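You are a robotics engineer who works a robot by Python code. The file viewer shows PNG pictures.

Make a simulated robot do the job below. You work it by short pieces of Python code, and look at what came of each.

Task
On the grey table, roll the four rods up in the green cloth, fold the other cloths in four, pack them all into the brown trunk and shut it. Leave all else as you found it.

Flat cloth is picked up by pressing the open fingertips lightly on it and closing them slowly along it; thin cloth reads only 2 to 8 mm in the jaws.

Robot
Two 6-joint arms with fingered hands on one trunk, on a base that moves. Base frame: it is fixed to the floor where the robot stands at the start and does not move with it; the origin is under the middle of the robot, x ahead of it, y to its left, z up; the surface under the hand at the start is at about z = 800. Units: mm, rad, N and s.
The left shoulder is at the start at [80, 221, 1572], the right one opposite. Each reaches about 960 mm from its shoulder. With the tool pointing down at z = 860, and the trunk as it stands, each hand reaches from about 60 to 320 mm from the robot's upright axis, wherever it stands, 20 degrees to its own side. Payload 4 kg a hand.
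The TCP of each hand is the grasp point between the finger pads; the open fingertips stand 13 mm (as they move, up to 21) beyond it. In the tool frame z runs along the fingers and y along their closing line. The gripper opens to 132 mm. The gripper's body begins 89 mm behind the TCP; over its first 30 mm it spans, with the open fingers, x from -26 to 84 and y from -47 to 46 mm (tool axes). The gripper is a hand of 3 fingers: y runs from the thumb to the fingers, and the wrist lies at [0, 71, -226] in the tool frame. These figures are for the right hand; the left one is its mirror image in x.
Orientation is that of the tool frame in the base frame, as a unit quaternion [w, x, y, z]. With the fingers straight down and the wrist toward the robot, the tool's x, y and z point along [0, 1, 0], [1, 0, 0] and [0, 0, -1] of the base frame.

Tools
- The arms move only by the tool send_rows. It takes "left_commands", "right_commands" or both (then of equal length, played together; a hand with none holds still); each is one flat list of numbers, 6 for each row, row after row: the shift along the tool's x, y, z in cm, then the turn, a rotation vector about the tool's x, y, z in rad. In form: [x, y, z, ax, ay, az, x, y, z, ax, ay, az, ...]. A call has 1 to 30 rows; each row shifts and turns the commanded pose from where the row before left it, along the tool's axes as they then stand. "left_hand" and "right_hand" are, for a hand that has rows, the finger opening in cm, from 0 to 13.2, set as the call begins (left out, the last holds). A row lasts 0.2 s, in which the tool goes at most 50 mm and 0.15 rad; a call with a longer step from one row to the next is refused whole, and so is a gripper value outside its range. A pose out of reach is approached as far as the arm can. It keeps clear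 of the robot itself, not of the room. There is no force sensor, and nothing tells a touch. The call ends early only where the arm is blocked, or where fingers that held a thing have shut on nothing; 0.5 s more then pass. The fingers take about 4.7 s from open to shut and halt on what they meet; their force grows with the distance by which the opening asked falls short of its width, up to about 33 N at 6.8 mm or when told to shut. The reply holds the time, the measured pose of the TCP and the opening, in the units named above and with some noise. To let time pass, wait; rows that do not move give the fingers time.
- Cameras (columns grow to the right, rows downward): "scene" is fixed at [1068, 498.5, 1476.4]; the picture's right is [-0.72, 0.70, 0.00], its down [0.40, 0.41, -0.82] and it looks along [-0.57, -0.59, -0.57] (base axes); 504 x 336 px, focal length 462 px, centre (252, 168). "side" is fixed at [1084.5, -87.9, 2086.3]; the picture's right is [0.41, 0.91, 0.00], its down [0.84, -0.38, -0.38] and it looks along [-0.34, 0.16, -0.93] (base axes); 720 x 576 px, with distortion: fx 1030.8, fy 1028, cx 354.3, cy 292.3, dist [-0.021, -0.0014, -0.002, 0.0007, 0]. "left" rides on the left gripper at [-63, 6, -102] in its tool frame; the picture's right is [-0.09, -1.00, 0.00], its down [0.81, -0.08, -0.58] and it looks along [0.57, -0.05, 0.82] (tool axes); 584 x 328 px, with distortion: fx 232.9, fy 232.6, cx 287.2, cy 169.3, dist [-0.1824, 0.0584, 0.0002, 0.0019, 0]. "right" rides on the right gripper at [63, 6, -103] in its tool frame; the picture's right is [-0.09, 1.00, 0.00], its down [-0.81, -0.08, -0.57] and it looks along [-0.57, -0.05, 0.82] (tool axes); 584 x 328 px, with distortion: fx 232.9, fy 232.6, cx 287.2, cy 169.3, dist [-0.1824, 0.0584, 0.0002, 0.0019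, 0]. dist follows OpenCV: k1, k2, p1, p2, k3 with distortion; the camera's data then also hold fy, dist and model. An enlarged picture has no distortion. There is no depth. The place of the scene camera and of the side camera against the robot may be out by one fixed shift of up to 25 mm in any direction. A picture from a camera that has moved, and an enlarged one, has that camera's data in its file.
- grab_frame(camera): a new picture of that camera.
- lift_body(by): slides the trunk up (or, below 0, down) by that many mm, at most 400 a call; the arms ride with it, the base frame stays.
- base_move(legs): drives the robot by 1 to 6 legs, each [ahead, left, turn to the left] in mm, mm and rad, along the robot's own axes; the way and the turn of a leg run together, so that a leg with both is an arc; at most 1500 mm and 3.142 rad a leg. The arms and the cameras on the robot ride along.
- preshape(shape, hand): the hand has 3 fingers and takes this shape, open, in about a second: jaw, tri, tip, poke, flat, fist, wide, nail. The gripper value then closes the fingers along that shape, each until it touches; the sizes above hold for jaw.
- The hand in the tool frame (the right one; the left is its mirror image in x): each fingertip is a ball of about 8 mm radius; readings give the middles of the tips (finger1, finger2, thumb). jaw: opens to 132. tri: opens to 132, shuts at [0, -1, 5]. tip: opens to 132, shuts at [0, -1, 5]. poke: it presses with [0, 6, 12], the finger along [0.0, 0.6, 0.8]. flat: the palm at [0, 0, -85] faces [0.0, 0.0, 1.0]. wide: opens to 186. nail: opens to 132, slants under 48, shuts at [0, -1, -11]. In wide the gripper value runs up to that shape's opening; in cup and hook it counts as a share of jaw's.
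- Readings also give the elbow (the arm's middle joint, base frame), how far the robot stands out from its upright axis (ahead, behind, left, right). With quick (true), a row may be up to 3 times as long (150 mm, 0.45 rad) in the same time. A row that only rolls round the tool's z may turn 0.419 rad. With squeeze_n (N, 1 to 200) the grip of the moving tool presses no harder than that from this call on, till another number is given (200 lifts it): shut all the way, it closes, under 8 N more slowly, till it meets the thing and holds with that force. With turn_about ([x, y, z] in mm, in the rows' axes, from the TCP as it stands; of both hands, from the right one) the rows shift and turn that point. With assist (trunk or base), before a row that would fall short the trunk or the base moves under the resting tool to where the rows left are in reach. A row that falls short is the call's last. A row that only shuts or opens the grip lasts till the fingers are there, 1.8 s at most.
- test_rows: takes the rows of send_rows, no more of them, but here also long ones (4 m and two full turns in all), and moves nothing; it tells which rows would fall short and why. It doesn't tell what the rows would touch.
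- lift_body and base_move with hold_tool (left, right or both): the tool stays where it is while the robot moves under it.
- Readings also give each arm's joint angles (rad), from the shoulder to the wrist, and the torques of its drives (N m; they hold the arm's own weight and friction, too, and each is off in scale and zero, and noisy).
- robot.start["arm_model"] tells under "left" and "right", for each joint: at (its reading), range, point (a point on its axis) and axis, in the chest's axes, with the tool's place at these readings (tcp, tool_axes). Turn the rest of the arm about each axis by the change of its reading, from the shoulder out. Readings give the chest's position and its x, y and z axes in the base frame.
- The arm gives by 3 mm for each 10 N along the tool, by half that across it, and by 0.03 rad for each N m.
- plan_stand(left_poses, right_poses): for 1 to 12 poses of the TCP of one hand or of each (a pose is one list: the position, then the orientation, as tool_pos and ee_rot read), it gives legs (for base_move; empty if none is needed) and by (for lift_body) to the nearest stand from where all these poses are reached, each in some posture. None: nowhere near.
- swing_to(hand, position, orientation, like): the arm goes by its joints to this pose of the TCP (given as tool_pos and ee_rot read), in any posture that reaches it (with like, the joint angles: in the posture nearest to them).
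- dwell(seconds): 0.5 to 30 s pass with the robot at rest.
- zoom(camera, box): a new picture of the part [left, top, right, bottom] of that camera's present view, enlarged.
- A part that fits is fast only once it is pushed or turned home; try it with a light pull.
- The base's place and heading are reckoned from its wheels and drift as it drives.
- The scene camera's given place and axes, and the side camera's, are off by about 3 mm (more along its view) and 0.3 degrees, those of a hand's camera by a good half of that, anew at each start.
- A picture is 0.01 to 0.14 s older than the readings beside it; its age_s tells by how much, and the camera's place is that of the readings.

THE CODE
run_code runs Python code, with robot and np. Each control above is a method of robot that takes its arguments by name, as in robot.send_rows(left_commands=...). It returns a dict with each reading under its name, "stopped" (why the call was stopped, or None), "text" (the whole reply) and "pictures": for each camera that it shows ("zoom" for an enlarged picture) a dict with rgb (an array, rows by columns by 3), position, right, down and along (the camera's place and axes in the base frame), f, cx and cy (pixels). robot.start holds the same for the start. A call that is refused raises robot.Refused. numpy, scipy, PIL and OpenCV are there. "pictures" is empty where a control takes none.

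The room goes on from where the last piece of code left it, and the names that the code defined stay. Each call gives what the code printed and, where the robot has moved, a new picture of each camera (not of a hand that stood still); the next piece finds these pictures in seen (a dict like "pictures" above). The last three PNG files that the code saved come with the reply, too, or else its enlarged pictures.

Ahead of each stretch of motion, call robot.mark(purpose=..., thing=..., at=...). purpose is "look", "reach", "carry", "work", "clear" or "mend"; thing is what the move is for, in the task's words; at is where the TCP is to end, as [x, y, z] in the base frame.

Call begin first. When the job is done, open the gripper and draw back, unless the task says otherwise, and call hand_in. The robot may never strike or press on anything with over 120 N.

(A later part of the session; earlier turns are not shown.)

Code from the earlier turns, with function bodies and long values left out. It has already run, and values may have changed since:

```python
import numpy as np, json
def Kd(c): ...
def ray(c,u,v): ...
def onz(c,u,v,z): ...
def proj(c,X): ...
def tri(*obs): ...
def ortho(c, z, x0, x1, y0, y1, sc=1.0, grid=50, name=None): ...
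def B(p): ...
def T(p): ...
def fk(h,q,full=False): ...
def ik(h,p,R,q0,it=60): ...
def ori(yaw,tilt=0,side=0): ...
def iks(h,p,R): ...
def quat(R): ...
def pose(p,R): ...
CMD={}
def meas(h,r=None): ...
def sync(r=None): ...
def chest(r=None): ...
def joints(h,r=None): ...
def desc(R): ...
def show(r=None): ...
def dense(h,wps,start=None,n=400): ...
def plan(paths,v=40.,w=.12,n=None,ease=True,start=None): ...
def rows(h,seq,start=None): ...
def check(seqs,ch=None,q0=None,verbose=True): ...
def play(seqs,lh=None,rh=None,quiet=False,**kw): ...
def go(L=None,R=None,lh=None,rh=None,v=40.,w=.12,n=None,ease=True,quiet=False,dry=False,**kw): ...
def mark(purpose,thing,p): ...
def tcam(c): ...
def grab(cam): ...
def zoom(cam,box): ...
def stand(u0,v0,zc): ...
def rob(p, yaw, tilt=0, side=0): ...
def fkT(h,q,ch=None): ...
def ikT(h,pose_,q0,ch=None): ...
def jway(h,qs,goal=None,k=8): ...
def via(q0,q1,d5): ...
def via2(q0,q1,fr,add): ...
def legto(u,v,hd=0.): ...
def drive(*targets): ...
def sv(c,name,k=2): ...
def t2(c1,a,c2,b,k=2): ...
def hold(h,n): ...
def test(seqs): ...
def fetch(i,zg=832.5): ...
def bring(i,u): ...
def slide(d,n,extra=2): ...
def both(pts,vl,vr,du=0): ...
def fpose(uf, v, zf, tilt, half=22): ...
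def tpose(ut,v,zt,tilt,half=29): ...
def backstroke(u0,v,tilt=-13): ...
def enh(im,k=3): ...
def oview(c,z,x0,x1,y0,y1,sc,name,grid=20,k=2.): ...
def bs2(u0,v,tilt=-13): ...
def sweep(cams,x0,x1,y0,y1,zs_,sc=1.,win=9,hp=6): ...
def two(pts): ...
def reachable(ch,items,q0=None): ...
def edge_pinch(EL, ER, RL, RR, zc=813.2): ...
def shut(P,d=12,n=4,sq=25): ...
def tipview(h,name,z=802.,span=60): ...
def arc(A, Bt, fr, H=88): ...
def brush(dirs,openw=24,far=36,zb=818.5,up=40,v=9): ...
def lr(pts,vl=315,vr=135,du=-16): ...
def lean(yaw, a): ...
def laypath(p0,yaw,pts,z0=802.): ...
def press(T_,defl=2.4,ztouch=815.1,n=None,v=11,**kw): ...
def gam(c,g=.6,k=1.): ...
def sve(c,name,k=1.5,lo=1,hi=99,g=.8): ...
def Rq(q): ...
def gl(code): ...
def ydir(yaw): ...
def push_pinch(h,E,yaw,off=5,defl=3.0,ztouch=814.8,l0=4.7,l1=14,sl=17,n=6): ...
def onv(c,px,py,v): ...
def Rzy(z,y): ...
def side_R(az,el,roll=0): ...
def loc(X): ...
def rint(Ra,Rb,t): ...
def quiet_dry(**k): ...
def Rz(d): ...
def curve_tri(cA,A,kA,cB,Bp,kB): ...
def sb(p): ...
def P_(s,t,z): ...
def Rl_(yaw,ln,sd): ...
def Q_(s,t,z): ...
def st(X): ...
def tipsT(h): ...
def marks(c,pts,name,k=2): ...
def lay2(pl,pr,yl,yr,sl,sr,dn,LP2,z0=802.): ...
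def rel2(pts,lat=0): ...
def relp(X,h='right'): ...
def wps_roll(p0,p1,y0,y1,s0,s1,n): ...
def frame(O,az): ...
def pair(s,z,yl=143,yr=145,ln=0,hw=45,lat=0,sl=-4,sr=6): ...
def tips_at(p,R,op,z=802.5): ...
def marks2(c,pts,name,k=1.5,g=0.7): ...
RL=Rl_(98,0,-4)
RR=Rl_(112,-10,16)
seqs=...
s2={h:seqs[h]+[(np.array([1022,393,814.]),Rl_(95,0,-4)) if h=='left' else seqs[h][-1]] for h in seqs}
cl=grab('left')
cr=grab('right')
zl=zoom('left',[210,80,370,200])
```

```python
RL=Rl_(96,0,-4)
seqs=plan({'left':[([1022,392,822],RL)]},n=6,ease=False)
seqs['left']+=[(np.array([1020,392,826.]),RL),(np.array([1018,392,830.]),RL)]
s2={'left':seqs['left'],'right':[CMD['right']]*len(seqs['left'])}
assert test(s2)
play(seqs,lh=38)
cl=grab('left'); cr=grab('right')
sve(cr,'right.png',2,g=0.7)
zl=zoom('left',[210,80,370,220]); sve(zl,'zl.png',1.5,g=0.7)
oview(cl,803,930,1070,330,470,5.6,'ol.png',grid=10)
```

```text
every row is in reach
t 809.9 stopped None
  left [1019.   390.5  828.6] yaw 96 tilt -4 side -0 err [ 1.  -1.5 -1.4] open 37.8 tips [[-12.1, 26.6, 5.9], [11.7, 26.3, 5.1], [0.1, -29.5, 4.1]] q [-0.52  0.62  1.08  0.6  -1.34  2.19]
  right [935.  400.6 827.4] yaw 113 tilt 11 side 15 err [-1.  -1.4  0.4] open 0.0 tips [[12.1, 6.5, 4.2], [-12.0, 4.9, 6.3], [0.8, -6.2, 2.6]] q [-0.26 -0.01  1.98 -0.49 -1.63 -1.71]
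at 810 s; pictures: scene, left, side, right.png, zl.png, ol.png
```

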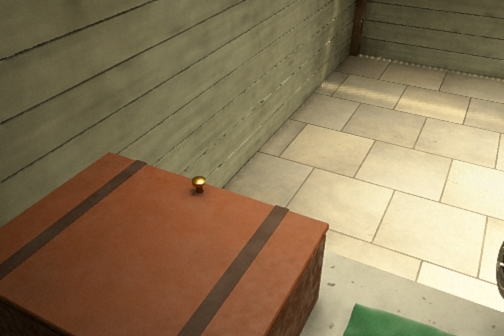

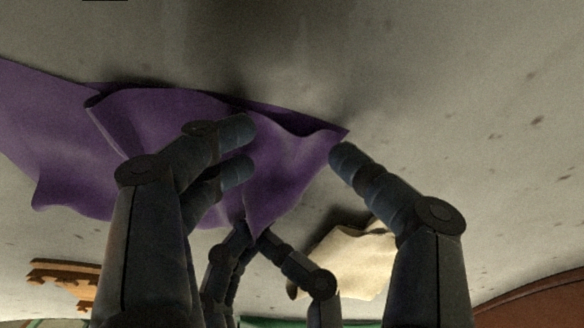

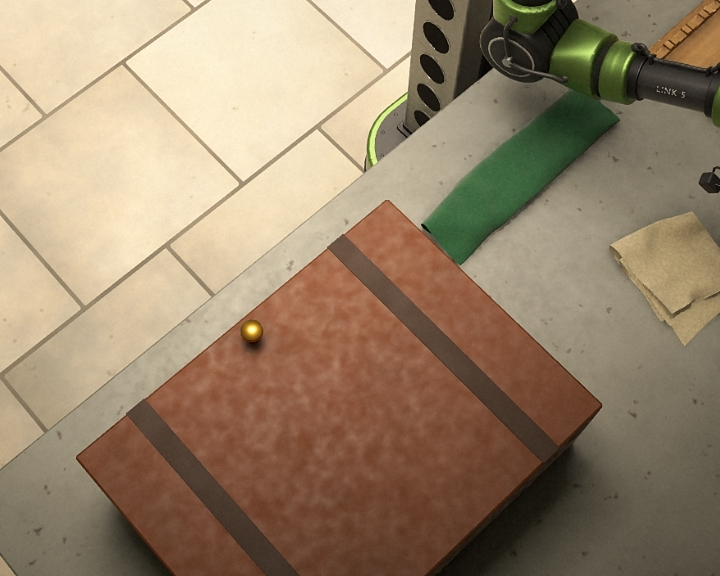

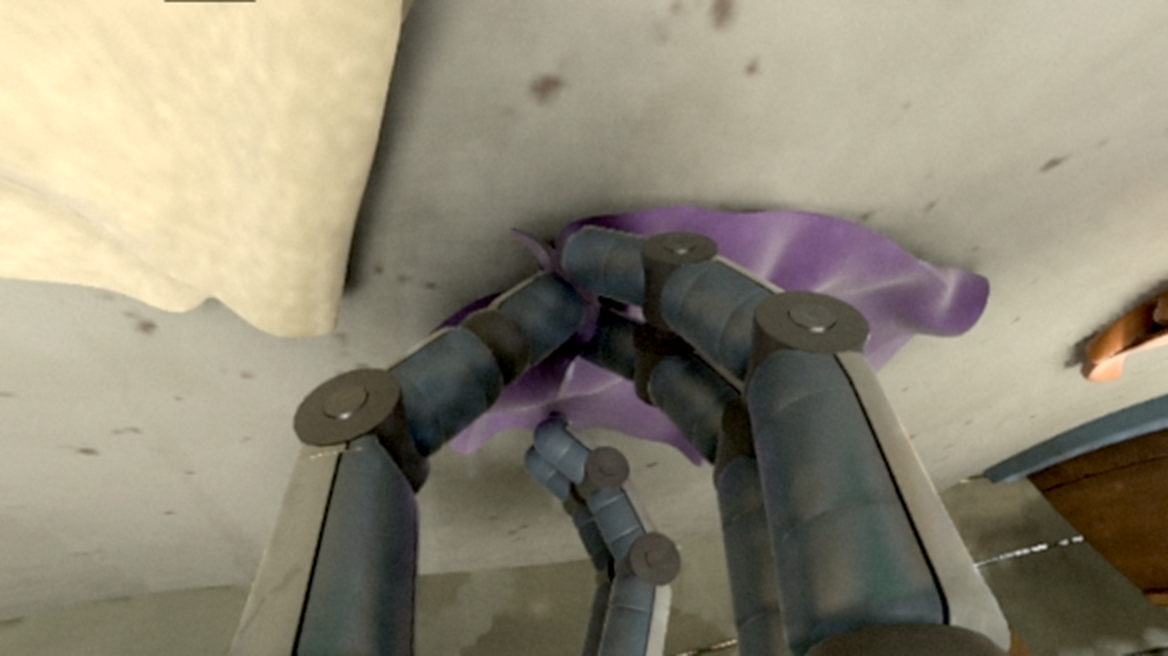

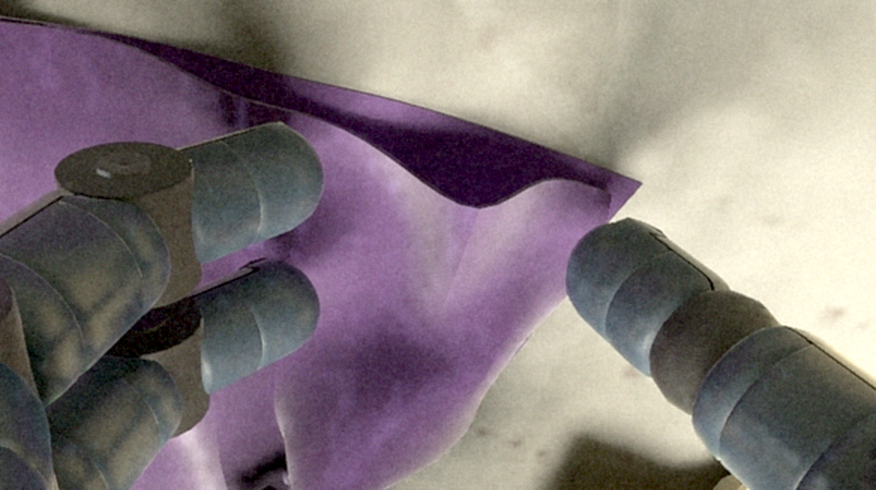

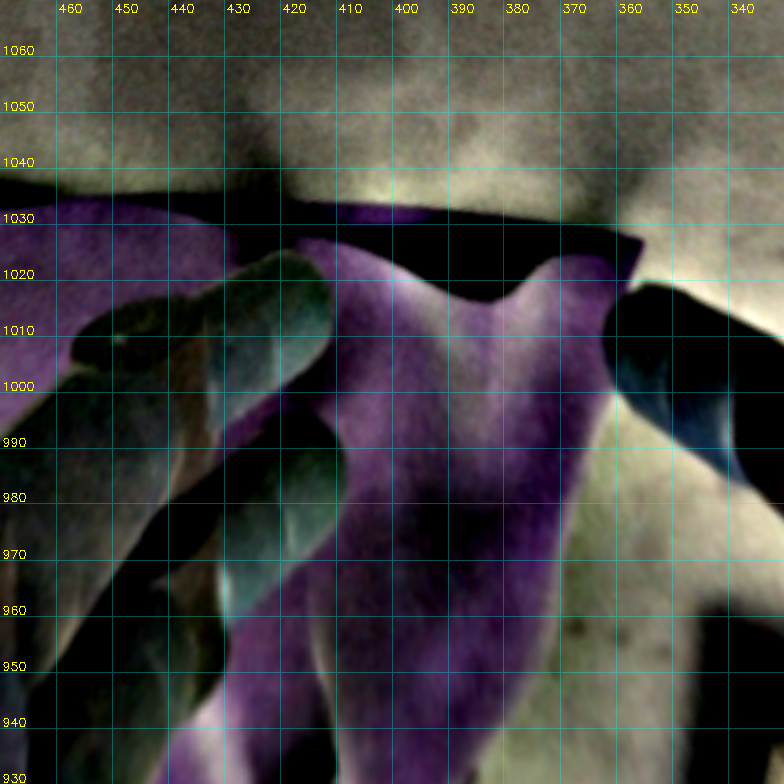

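```python
pC=np.array([1011.,391.]); RL=Rl_(90,-1.2,-4)
for RR in (CMD['right'][1],Rl_(110,-10,20),Rl_(108,-12,24)):
    s2={'left':[(np.r_[pC,825],RL),(np.r_[pC,814],RL),(np.r_[pC+[0,19],814],RL),(np.r_[pC+[0,25],850],RL)],'right':[(CMD['right'][0],RR)]*3+[(CMD['right'][0]+[0,6,36],RR)]}
    check(s2)
    if test(s2): break
print(desc(RR))
mark('reach','purple cloth',np.r_[pC,815])
seqs=plan({'left':[(np.r_[pC,825],RL)],'right':[(CMD['right'][0],RR)]},n=3)
play(seqs,quiet=True)
press({'left':(pC[0],pC[1],RL)},defl=2.4,ztouch=815.5)
cl=grab('left')
zl=zoom('left',[210,80,370,220]); marks2(zl,[np.r_[x[:2],802.5] for x in tipsT('left')],'zl.png')
```

```text
left 4 rows; ik err 0.0 margins [1.34 1.52 0.96 2.23 0.52 0.89] max dq 0.11 end [-0.49  0.6   1.16  0.62 -1.48  2.12]
right 4 rows; ik err 0.0 margins [1.6  1.15 0.54 2.36 0.29 1.25] max dq 0.10 end [-0.27  0.04  2.03 -0.5  -1.72 -1.75]
every row is in reach
yaw 113 tilt 11 side 15
left free [ 0.9 -1.5 -1. ] cmd z 814.1 meas [1011.9  390.5  815.7] give 2.6
at 812 s; pictures: scene, left, side, zl.png
```

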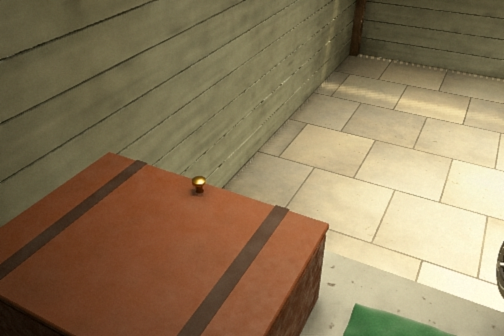

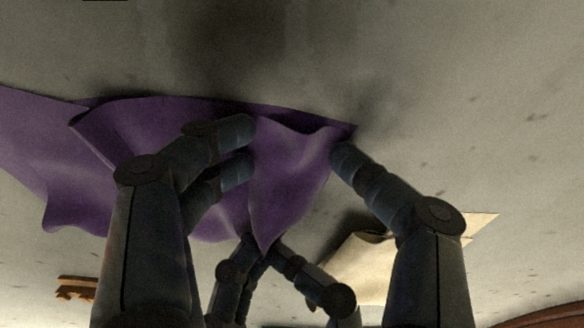

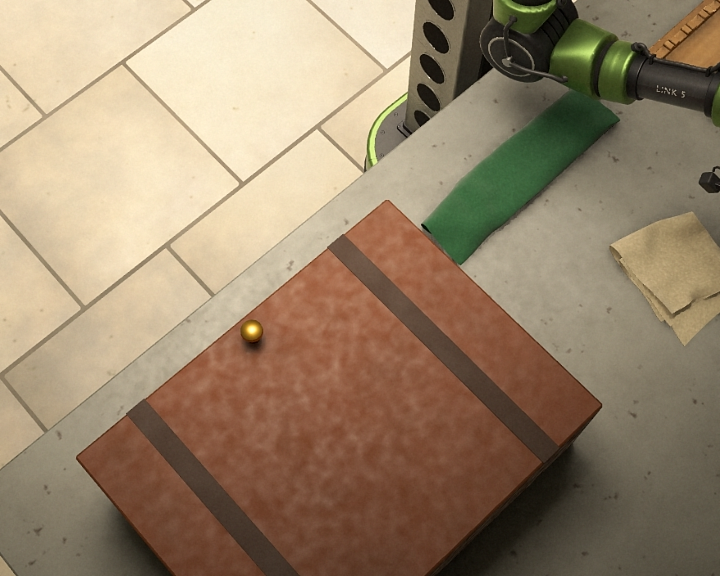

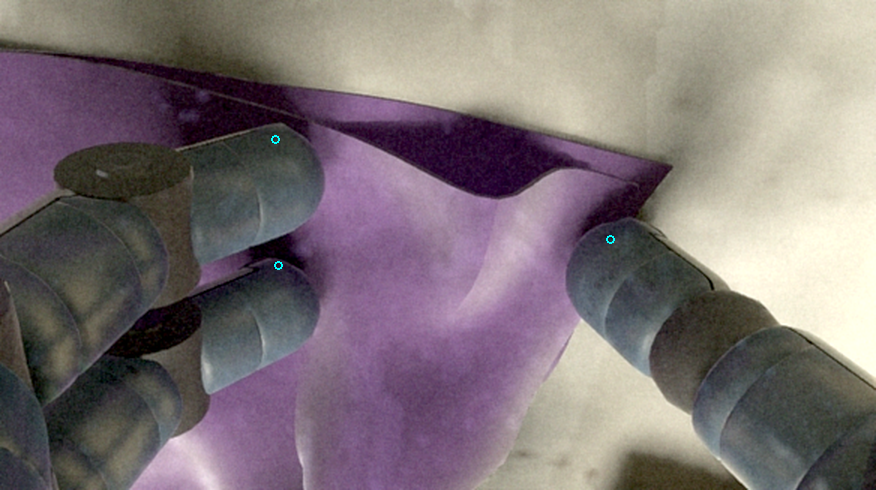

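```python
mark('work','purple cloth',np.r_[pC+[0,25],850])
seqs=slide({'left':18*ydir(90)},7,2)
play(seqs,lh=0,squeeze_n=25)
pl,RL=CMD['left']; pr,RR=CMD['right']
seqs=plan({'left':[(pl+[0,8,36],RL)],'right':[(pr+[0,8,23],RR)]},n=5)
check(seqs)
assert test(seqs)
play(seqs)
cl=grab('left'); cr=grab('right')
sve(cl,'left.png',2,g=0.7)
zl=zoom('left',[210,80,370,220]); sve(zl,'zl.png',1.5,g=0.7)
zr=zoom('right',[200,130,360,270]); sve(zr,'zr.png',1.5,g=0.7)
```

```text
t 814.6 stopped None
  left [1012.   409.5  816.1] yaw 90 tilt -4 side 1 err [ 1.9 -1.   2. ] open 0.0 tips [[-11.1, 5.5, 5.6], [12.4, 3.5, 5.0], [0.0, -12.0, 4.8]] q [-0.5   0.6   1.09  0.62 -1.4   2.07]
  right [934.9 400.9 827.5] yaw 113 tilt 11 side 15 err [-1.1 -1.1  0.5] open 0.0 tips [[12.1, 6.5, 4.2], [-12.0, 4.9, 6.3], [0.8, -6.2, 2.6]] q [-0.26 -0.01  1.98 -0.49 -1.62 -1.71]
left 5 rows; ik err 0.0 margins [1.37 1.56 1.03 2.23 0.52 0.89] max dq 0.04 end [-0.48  0.6   1.17  0.62 -1.49  2.12]
right 5 rows; ik err 0.0 margins [1.59 1.16 0.57 2.36 0.32 1.28] max dq 0.02 end [-0.27  0.03  2.   -0.5  -1.69 -1.73]
every row is in reach
t 816.8 stopped None
  left [1011.4  417.   849.1] yaw 90 tilt -4 side 1 err [ 1.4 -1.5 -1. ] open 0.0 tips [[-12.5, 3.1, 4.1], [12.2, 2.7, 5.7], [0.1, -10.9, 3.7]] q [-0.49  0.59  1.2   0.62 -1.49  2.13]
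  right [934.9 408.6 849.9] yaw 113 tilt 11 side 15 err [-1.1 -1.4 -0.1] open 0.0 tips [[12.1, 6.5, 4.2], [-12.0, 4.9, 6.3], [0.8, -6.2, 2.6]] q [-0.28  0.01  2.02 -0.5  -1.69 -1.73]
at 818 s; pictures: scene, right, left, side, left.png, zl.png, zr.png
```

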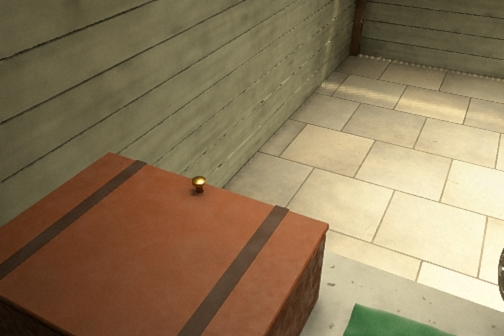

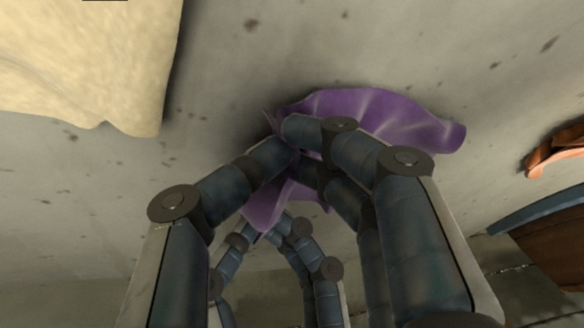

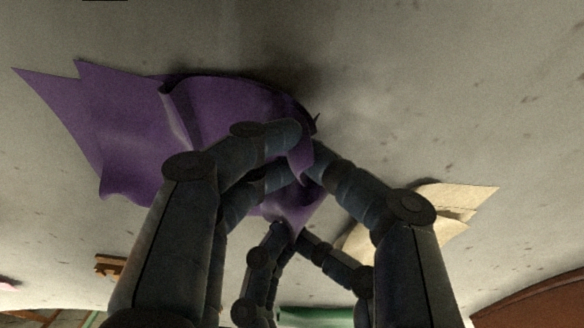

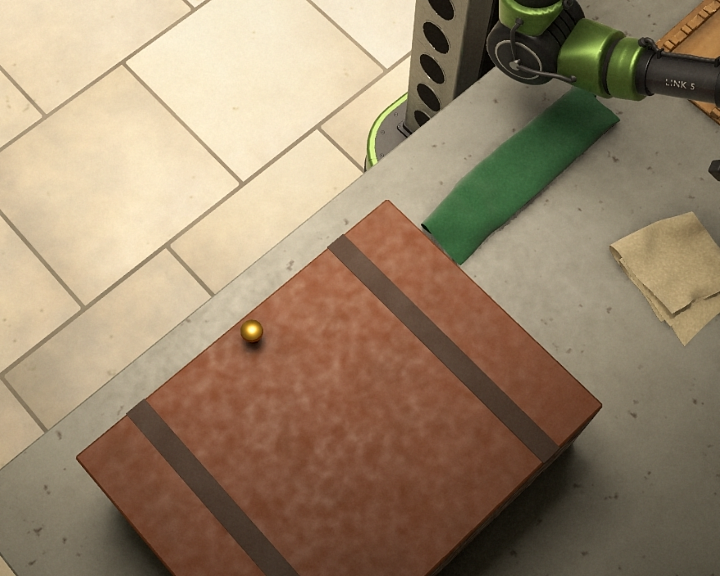

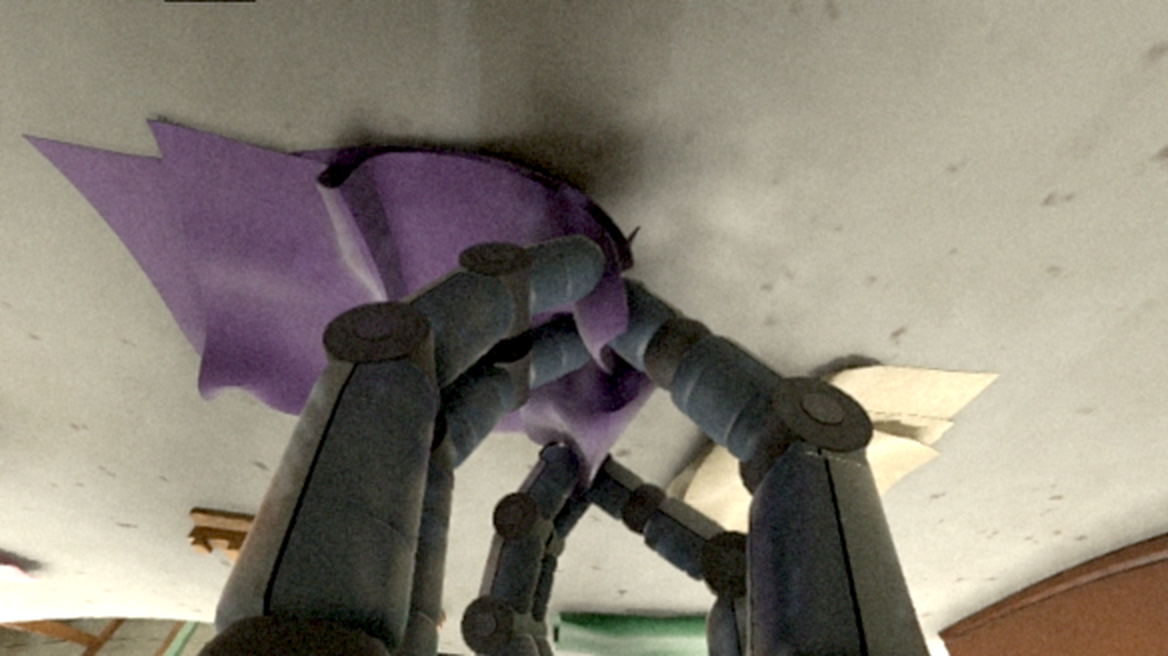

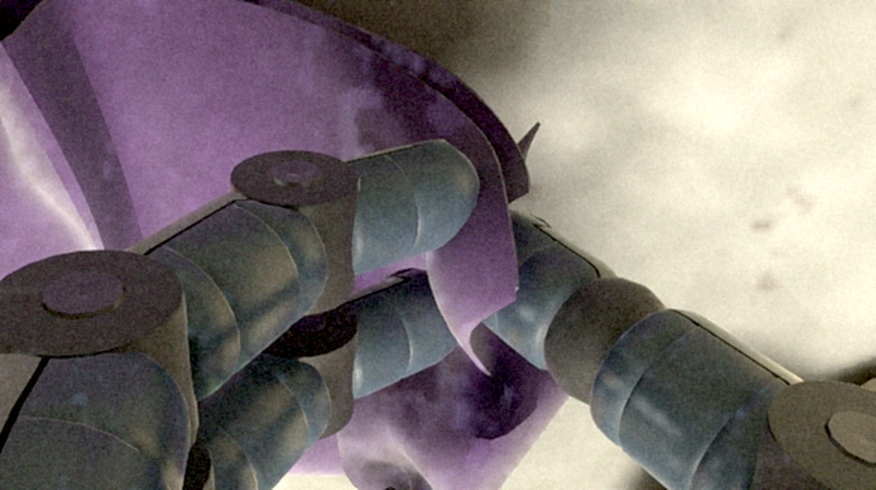

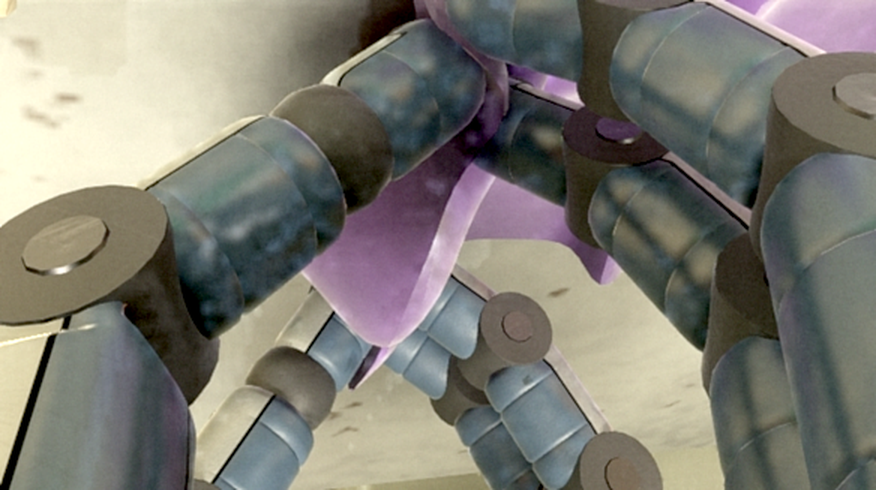

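```python
O_,dn_,lf_=frame((1025,475),143)
def pair(s,z,yl=139,yr=146,ln=0,hw=42,lat=0,sl=-5,sr=8,lnr=None):
    m_=O_+s*dn_+lat*lf_+[0,0,z]
    return (m_+hw*lf_,Rl_(yl,ln,sl)),(m_-hw*lf_,Rl_(yr,ln if lnr is None else lnr,sr))
up=[((np.array([1016,462,915.]),Rl_(102,0,-4)),(np.array([940,436,915.]),Rl_(120,-6,14))),
    ((np.array([1010,520,1000.]),Rl_(124,4,-5)),(np.array([948,468,1000.]),Rl_(138,2,12))),
    pair(-5,1062,ln=10),pair(-40,1062,ln=10)]
seqs=plan({'left':[x[0] for x in up],'right':[x[1] for x in up]},v=24,w=0.1)
check(seqs)
rest=[pair(-30,1024,ln=10),pair(25,997,ln=10),pair(90,957,ln=8),pair(158,912,ln=4),pair(120,902),pair(80,878),pair(45,852),pair(15,821)]
s2={'left':seqs['left']+[x[0] for x in rest],'right':seqs['right']+[x[1] for x in rest]}
check(s2)
mark('work','purple cloth',up[-1][0][0])
if test(s2):
    play(seqs)
    cl=grab('left'); cr=grab('right')
    sve(cl,'left.png',2,g=0.7); sve(cr,'right.png',2,g=0.7)
```

```text
left 15 rows; ik err 0.0 margins [1.39 1.49 0.74 2.24 0.35 0.06] max dq 0.09 end [-0.35  0.67  1.65  0.34 -1.51  2.94]
right 15 rows; ik err 0.0 margins [1.41 1.19 0.41 2.2  0.13 0.48] max dq 0.08 end [-0.32  0.48  2.03 -0.59 -1.76 -2.52]
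left 23 rows; ik err 0.0 margins [1.39 1.25 0.47 2.24 0.35 0.06] max dq 0.18 end [-0.35  0.4   1.41  0.33 -1.18  2.78]
right 23 rows; ik err 0.0 margins [1.14 1.19 0.41 2.14 0.13 0.48] max dq 0.17 end [-0.35  0.15  1.75 -0.49 -1.38 -2.18]
every row is in reach
t 821.0 stopped None
  left [1082.6  483.2 1060.9] yaw 139 tilt 4 side -10 err [ 0.4 -1.3 -1.1] open 0.0 tips [[-12.5, 3.1, 4.1], [12.2, 2.7, 5.7], [-0.4, -10.1, 3.9]] q [-0.36  0.67  1.68  0.33 -1.52  2.94]
  right [1030.6  416.5 1062.6] yaw 145 tilt 13 side 1 err [-1.  -0.9  0.6] open 0.0 tips [[12.1, 6.5, 4.2], [-12.0, 4.9, 6.3], [0.8, -6.2, 2.6]] q [-0.32  0.47  2.06 -0.6  -1.77 -2.52]
at 822 s; pictures: scene, right, left, side, left.png, right.png
```

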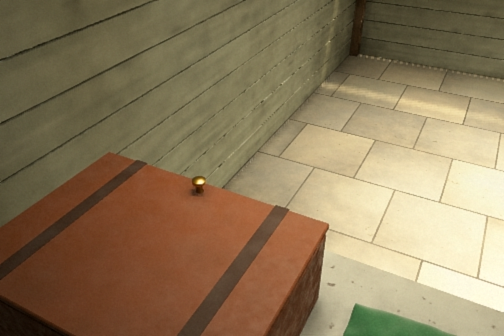

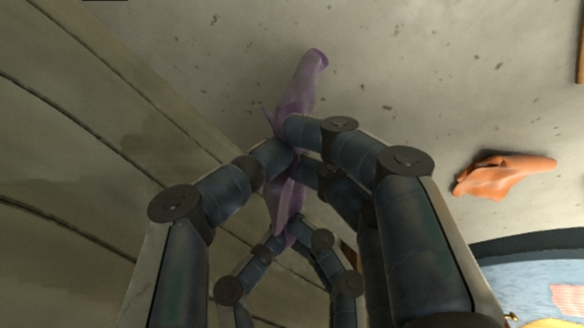

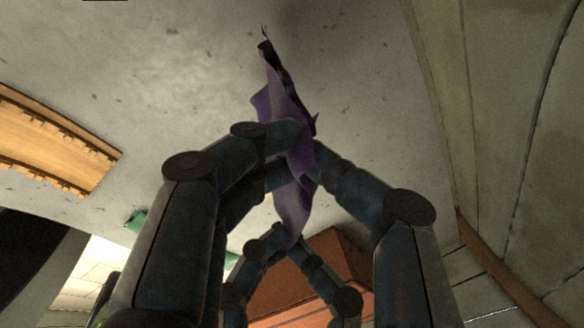

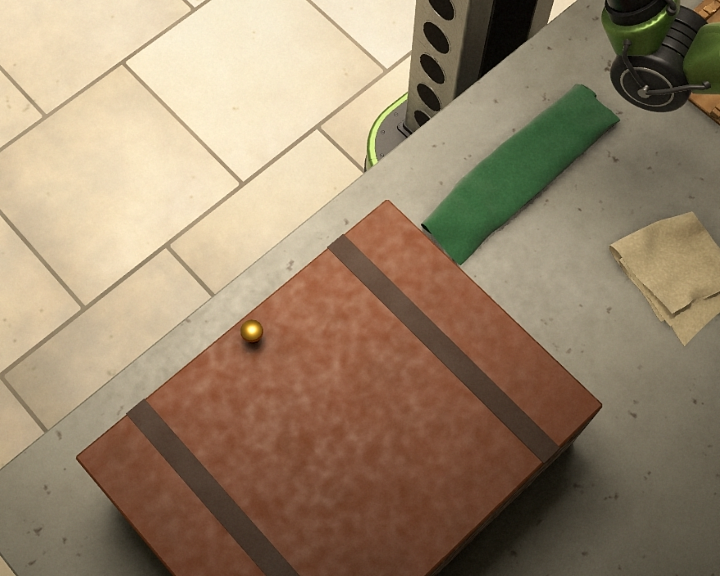

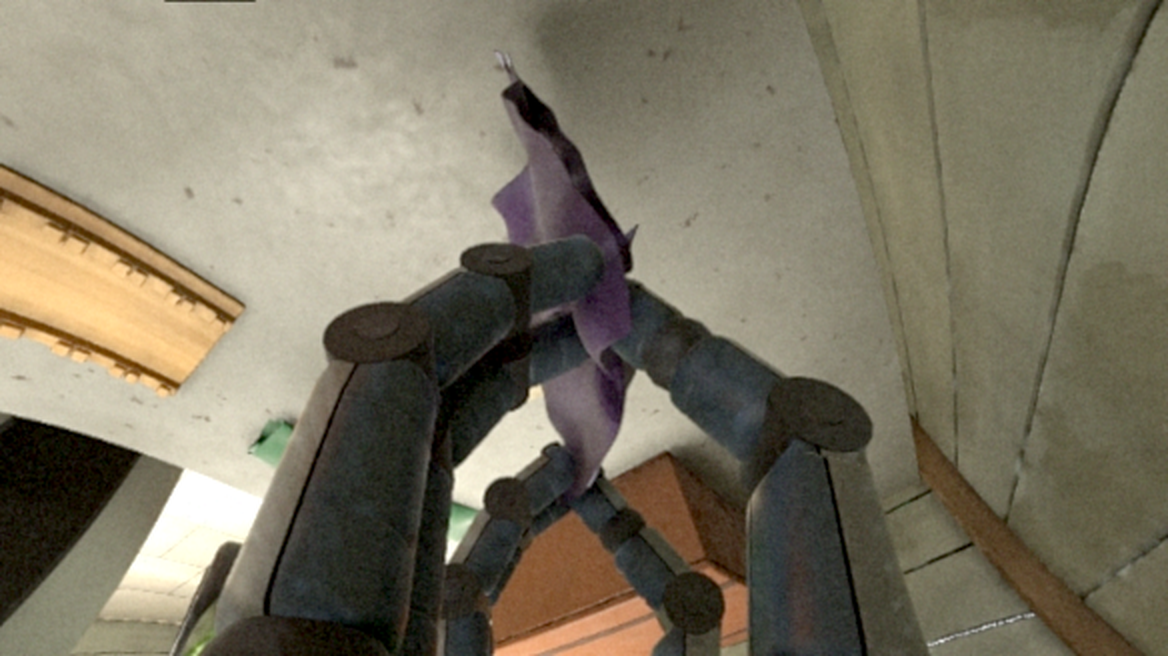

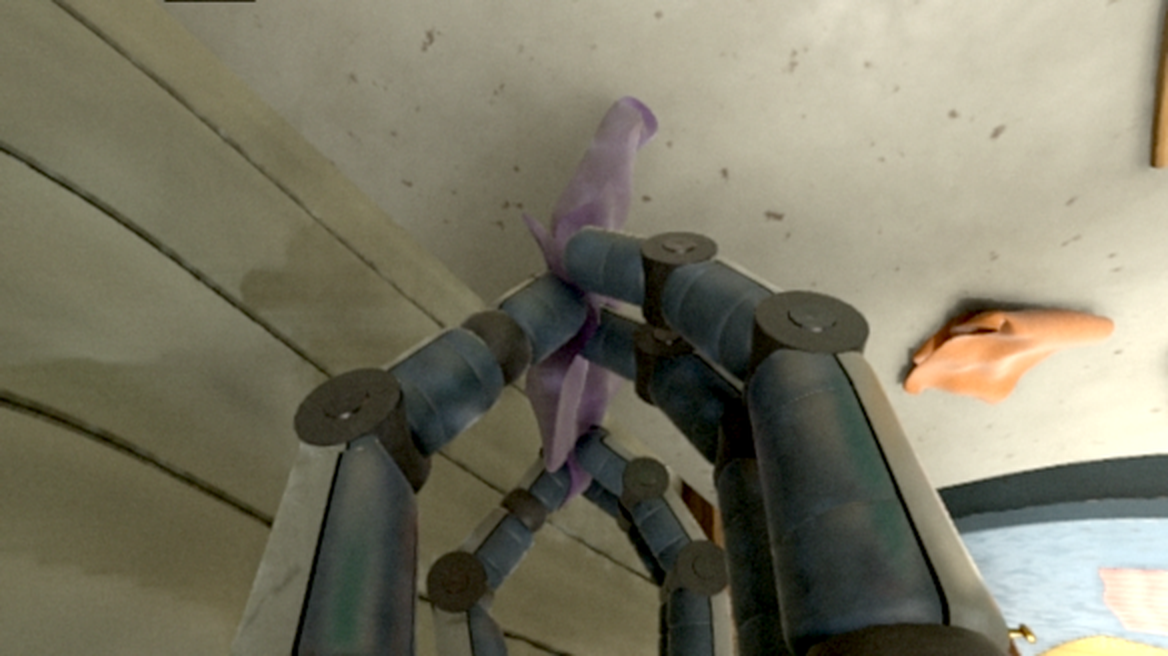

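```python
def sl_(X):
    d_=np.array(X)-O_; return np.round([d_@dn_,d_@lf_,X[2]],0)
X,e=tri((cl,492/2,202/2),(cr,657/2,125/2)); print(sl_(X),e)
for z in (805,820,835):
    print(z,sl_(onz(cl,497/2,52/2,z)),sl_(onz(cl,508/2,54/2,z)),sl_(onz(cr,630/2,98/2,z)))
zl=zoom('left',[215,10,325,120]); sve(zl,'zl.png',1.3,g=0.7)
zr=zoom('right',[260,30,360,130]); sve(zr,'zr.png',1.3,g=0.7)
```

```text
[-21. -21. 848.] [1.5, 1.5]
805 [-29.  71. 805.] [-36.  69. 805.] [-43. -27. 805.]
820 [-29.  72. 820.] [-36.  71. 820.] [-42. -31. 820.]
835 [-28.  74. 835.] [-35.  73. 835.] [-41. -35. 835.]
at 824 s; pictures: zl.png, zr.png
```

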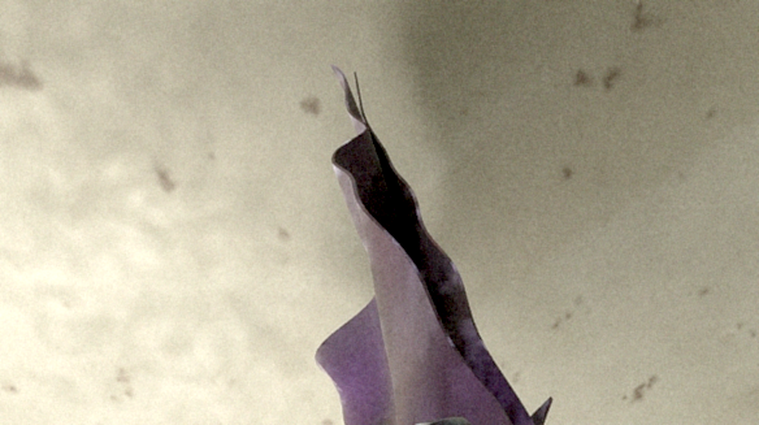

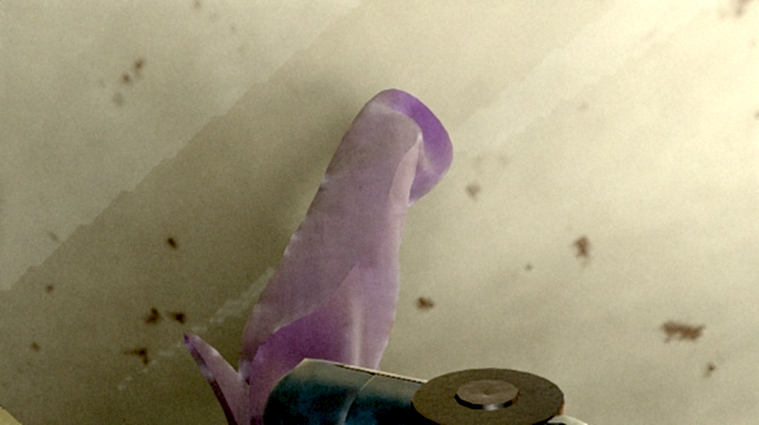

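```python
up=[pair(-48,1040,ln=10),pair(-25,1017,ln=10),pair(25,987,ln=10),pair(85,948,ln=8),pair(142,908,ln=4)]
seqs=plan({'left':[x[0] for x in up],'right':[x[1] for x in up]},v=19,w=0.1)
check(seqs)
assert test(seqs)
play(seqs)
cl=grab('left'); cr=grab('right')
sve(cl,'left.png',2,g=0.7); sve(cr,'right.png',2,g=0.7)
```

```text
left 16 rows; ik err 0.0 margins [1.51 1.27 0.52 2.47 0.52 0.07] max dq 0.05 end [-0.24  0.12  2.05  0.39 -1.49  2.8 ]
right 16 rows; ik err 0.0 margins [1.18 1.24 0.46 2.15 0.26 0.49] max dq 0.04 end [-0.68  0.09  2.09 -0.7  -1.73 -2.09]
every row is in reach
t 827.6 stopped None
  left [937.3 592.9 906.8] yaw 139 tilt -0 side -6 err [ 0.4 -1.1 -1.2] open 0.0 tips [[-12.5, 3.1, 4.1], [12.2, 2.7, 5.7], [-0.4, -10.1, 3.9]] q [-0.24  0.11  2.06  0.38 -1.48  2.8 ]
  right [885.7 526.4 908.4] yaw 146 tilt 8 side 4 err [-0.6 -0.6  0.4] open 0.0 tips [[12.1, 6.5, 4.2], [-12.0, 4.9, 6.3], [0.8, -6.2, 2.6]] q [-0.69  0.08  2.1  -0.71 -1.74 -2.09]
at 828 s; pictures: scene, right, left, side, left.png, right.png
```

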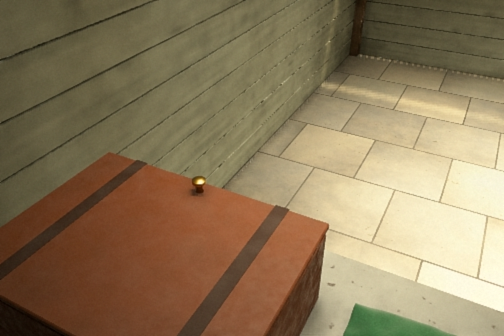

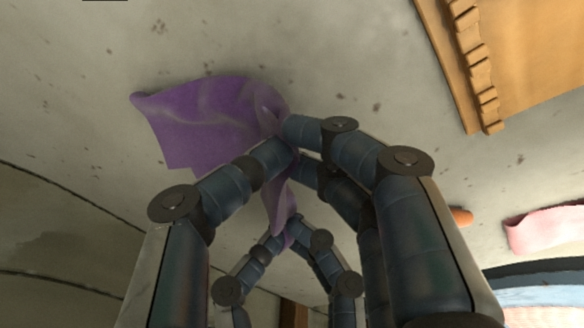

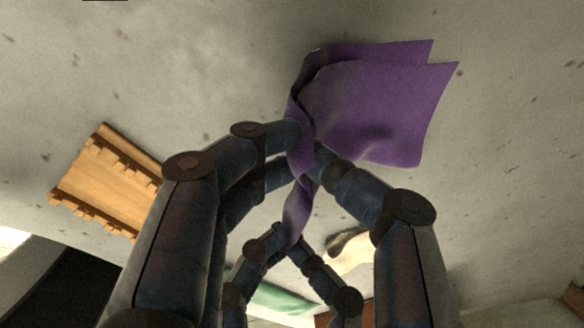

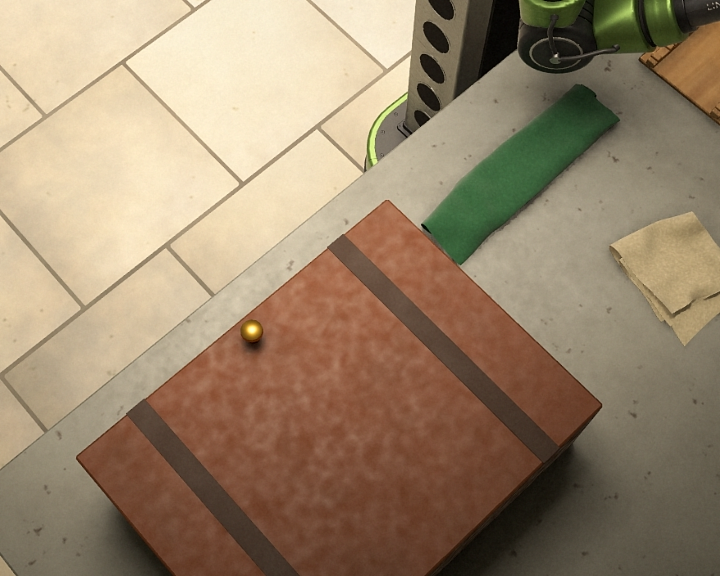

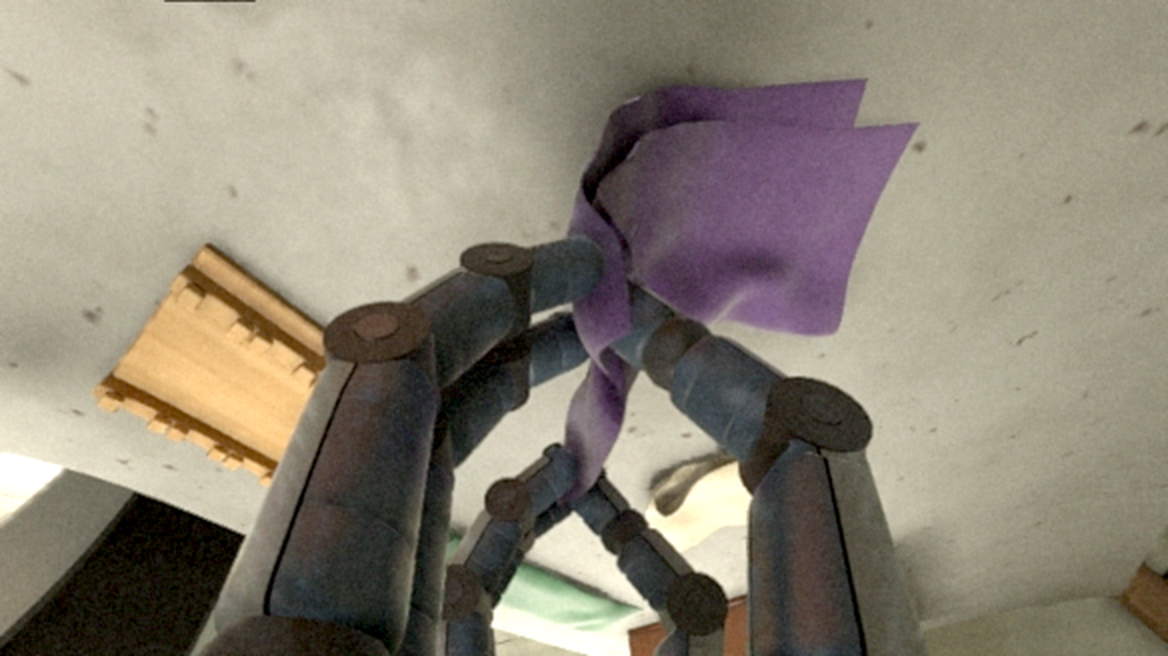

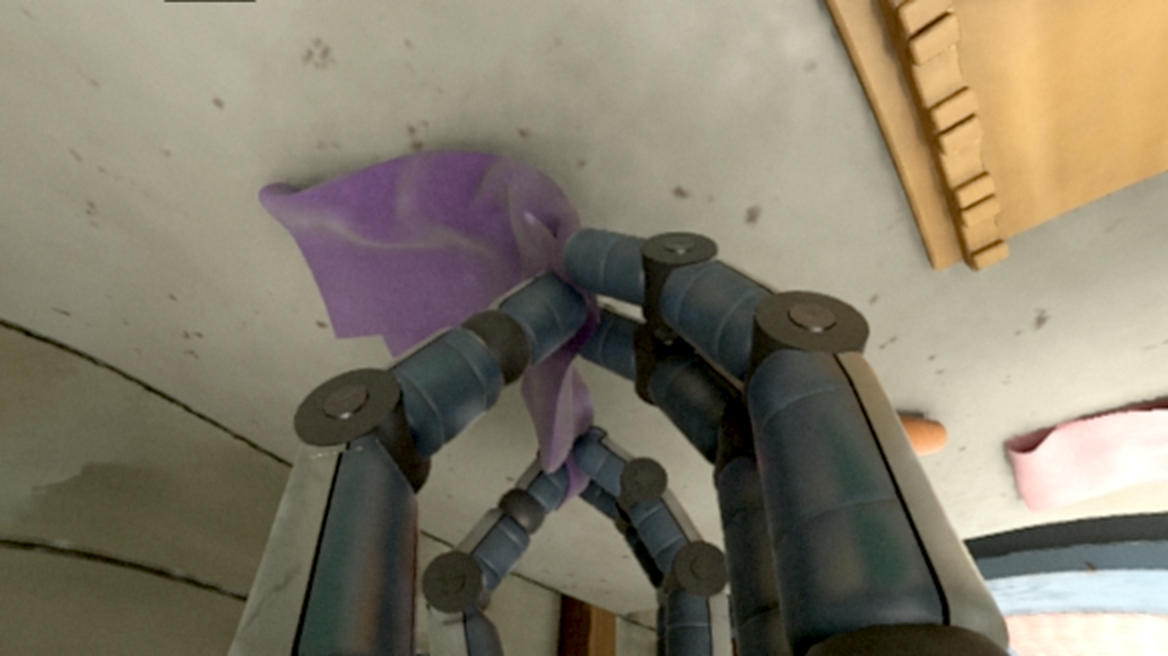

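```python
for px in [(866,79),(918,124),(660,88),(700,122),(838,333),(720,318)]:
    print(px,sl_(onz(cl,px[0]/2,px[1]/2,802.5)))
for px in [(262,195),(335,338),(430,152),(560,185)]:
    print('R',px,sl_(onz(cr,px[0]/2,px[1]/2,805)))
X,e=tri((cl,832/2,333/2),(cr,264/2,190/2)); print(sl_(X),e)
print(sl_(meas('left')[0]),sl_(meas('right')[0]))
```

```text
(866, 79) [ 10.  88. 802.]
(918, 124) [-25.  71. 802.]
(660, 88) [101.  77. 802.]
(700, 122) [ 82.  64. 802.]
(838, 333) [-32. -56. 802.]
(720, 318) [ 50. -43. 802.]
R (262, 195) [-25. -36. 805.]
R (335, 338) [-23.  64. 805.]
R (430, 152) [ 72. -50. 805.]
R (560, 185) [129. -31. 805.]
[-13. -43. 817.] [1.3, 1.3]
[141.  41. 907.] [142. -43. 908.]
at 828 s; pictures: none, as the robot has not moved
```

```python
up=[pair(112,897,lat=5,ln=2),pair(78,874,lat=9),pair(50,848,lat=12),pair(33,826,lat=12)]
mark('work','purple cloth',up[-1][0][0])
seqs=plan({'left':[x[0] for x in up],'right':[x[1] for x in up]},v=16,w=0.1)
check(seqs)
assert test(seqs)
play(seqs)
cl=grab('left'); cr=grab('right')
sve(cl,'left.png',2,g=0.7); sve(cr,'right.png',2,g=0.7)
```

```text
left 11 rows; ik err 0.0 margins [1.55 1.29 0.55 2.48 0.52 0.2 ] max dq 0.06 end [-0.32  0.36  1.47  0.34 -1.22  2.76]
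right 11 rows; ik err 0.0 margins [1.21 1.24 0.49 2.18 0.29 0.85] max dq 0.04 end [-0.4   0.16  1.76 -0.51 -1.42 -2.14]
every row is in reach
t 830.4 stopped None
  left [1031.4  537.   825.8] yaw 139 tilt -3 side -4 err [ 0.3 -1.  -0.2] open 0.0 tips [[-12.5, 3.1, 4.1], [12.2, 2.7, 5.7], [-0.4, -10.1, 3.9]] q [-0.32  0.35  1.5   0.34 -1.23  2.76]
  right [979.5 470.4 827.4] yaw 146 tilt 5 side 7 err [-1.1 -0.5  1.4] open 0.0 tips [[12.1, 6.5, 4.2], [-12.0, 4.9, 6.3], [0.8, -6.2, 2.6]] q [-0.41  0.14  1.78 -0.52 -1.42 -2.14]
at 830 s; pictures: scene, right, left, side, left.png, right.png
```

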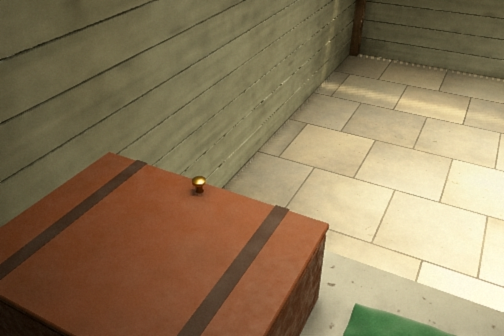

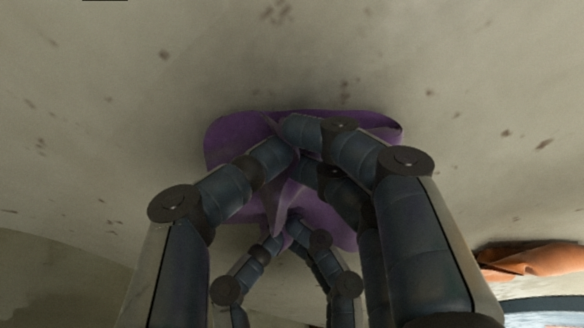

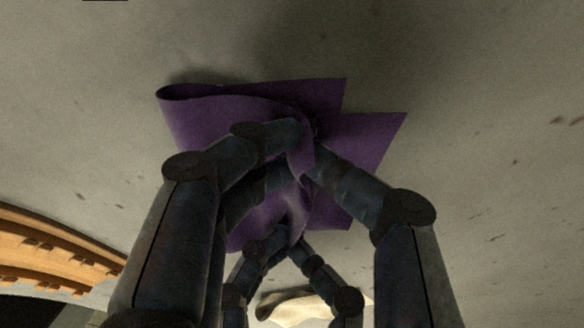

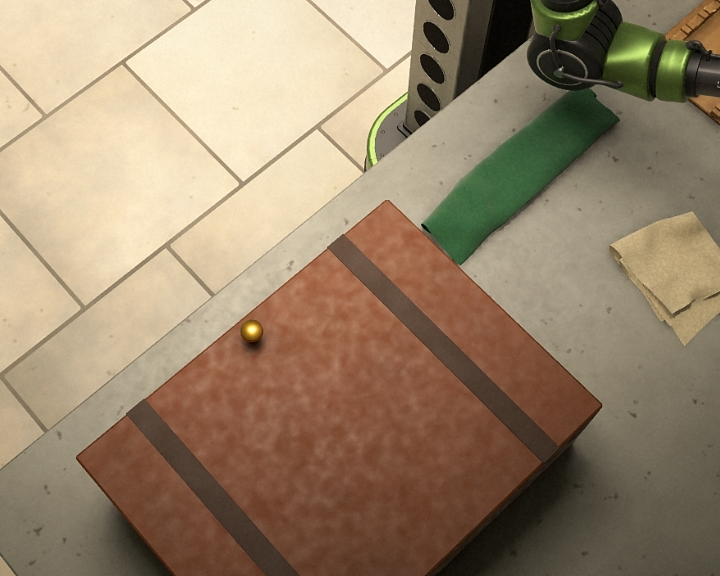

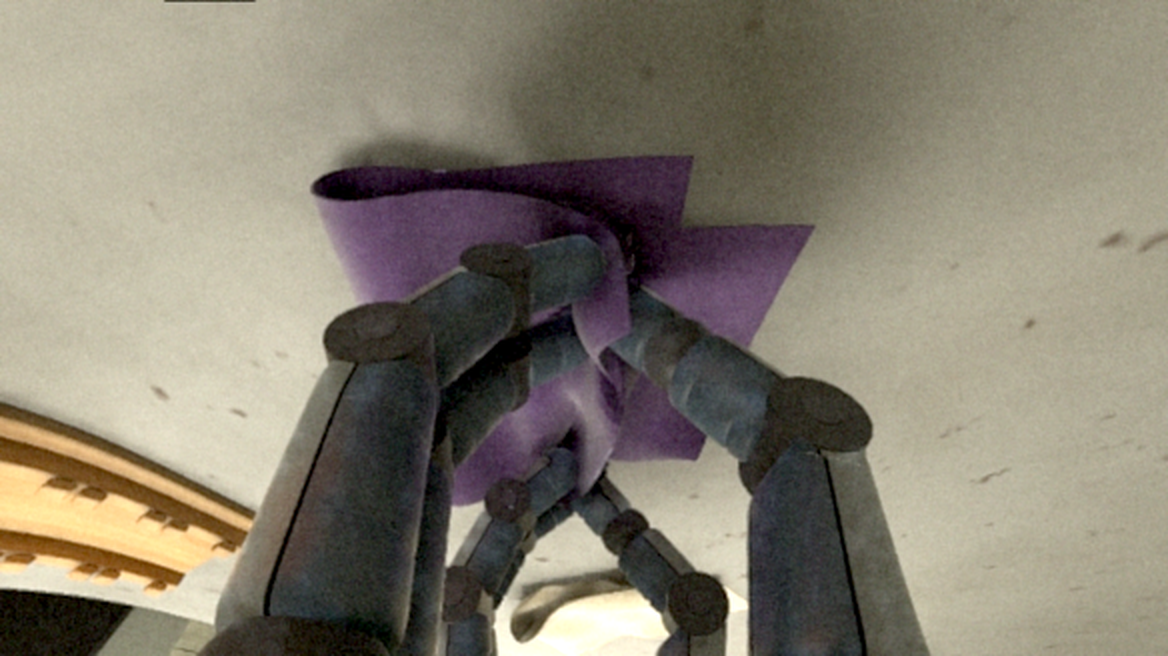

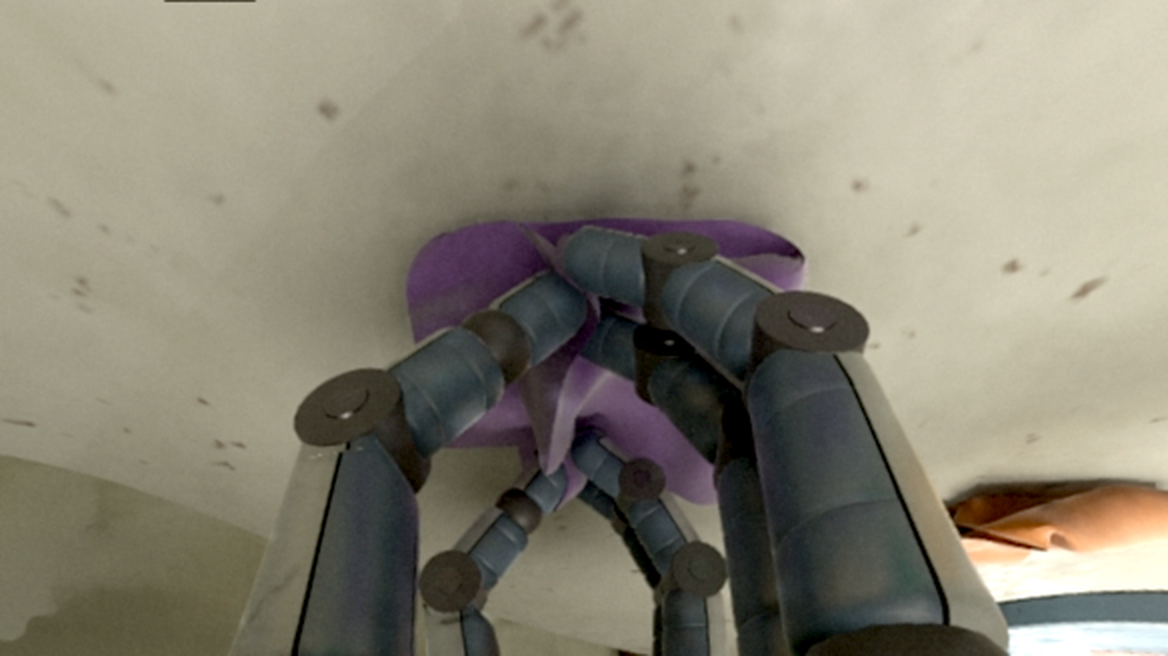

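```python
mark('clear','purple cloth',pair(14,850,lat=12)[0][0])
up=[pair(29,823,lat=13),pair(12,823,lat=14)]
seqs=plan({'left':[x[0] for x in up],'right':[x[1] for x in up]},n=7,ease=False)
up=[pair(9,830,lat=14),pair(8,846,lat=14)]
seqs['left']+=[x[0] for x in up]; seqs['right']+=[x[1] for x in up]
assert test(seqs)
play(seqs,lh=38,rh=38)
cl=grab('left'); cr=grab('right')
sve(cl,'left.png',2,g=0.7); sve(cr,'right.png',2,g=0.7)
```

```text
every row is in reach
t 832.8 stopped None
  left [1053.5  523.5  844.7] yaw 139 tilt -3 side -4 err [ 1.2 -1.1 -1.3] open 37.8 tips [[-11.6, 26.8, 5.1], [11.6, 26.8, 5.1], [0.8, -27.4, 4.1]] q [-0.33  0.43  1.44  0.33 -1.24  2.78]
  right [1001.3  456.4  846.5] yaw 146 tilt 5 side 6 err [-0.5 -1.   0.5] open 38.0 tips [[11.7, 28.1, 5.0], [-12.9, 26.9, 5.3], [-0.3, -27.8, 3.7]] q [-0.36  0.19  1.78 -0.49 -1.44 -2.2 ]
at 833 s; pictures: scene, right, left, side, left.png, right.png
```

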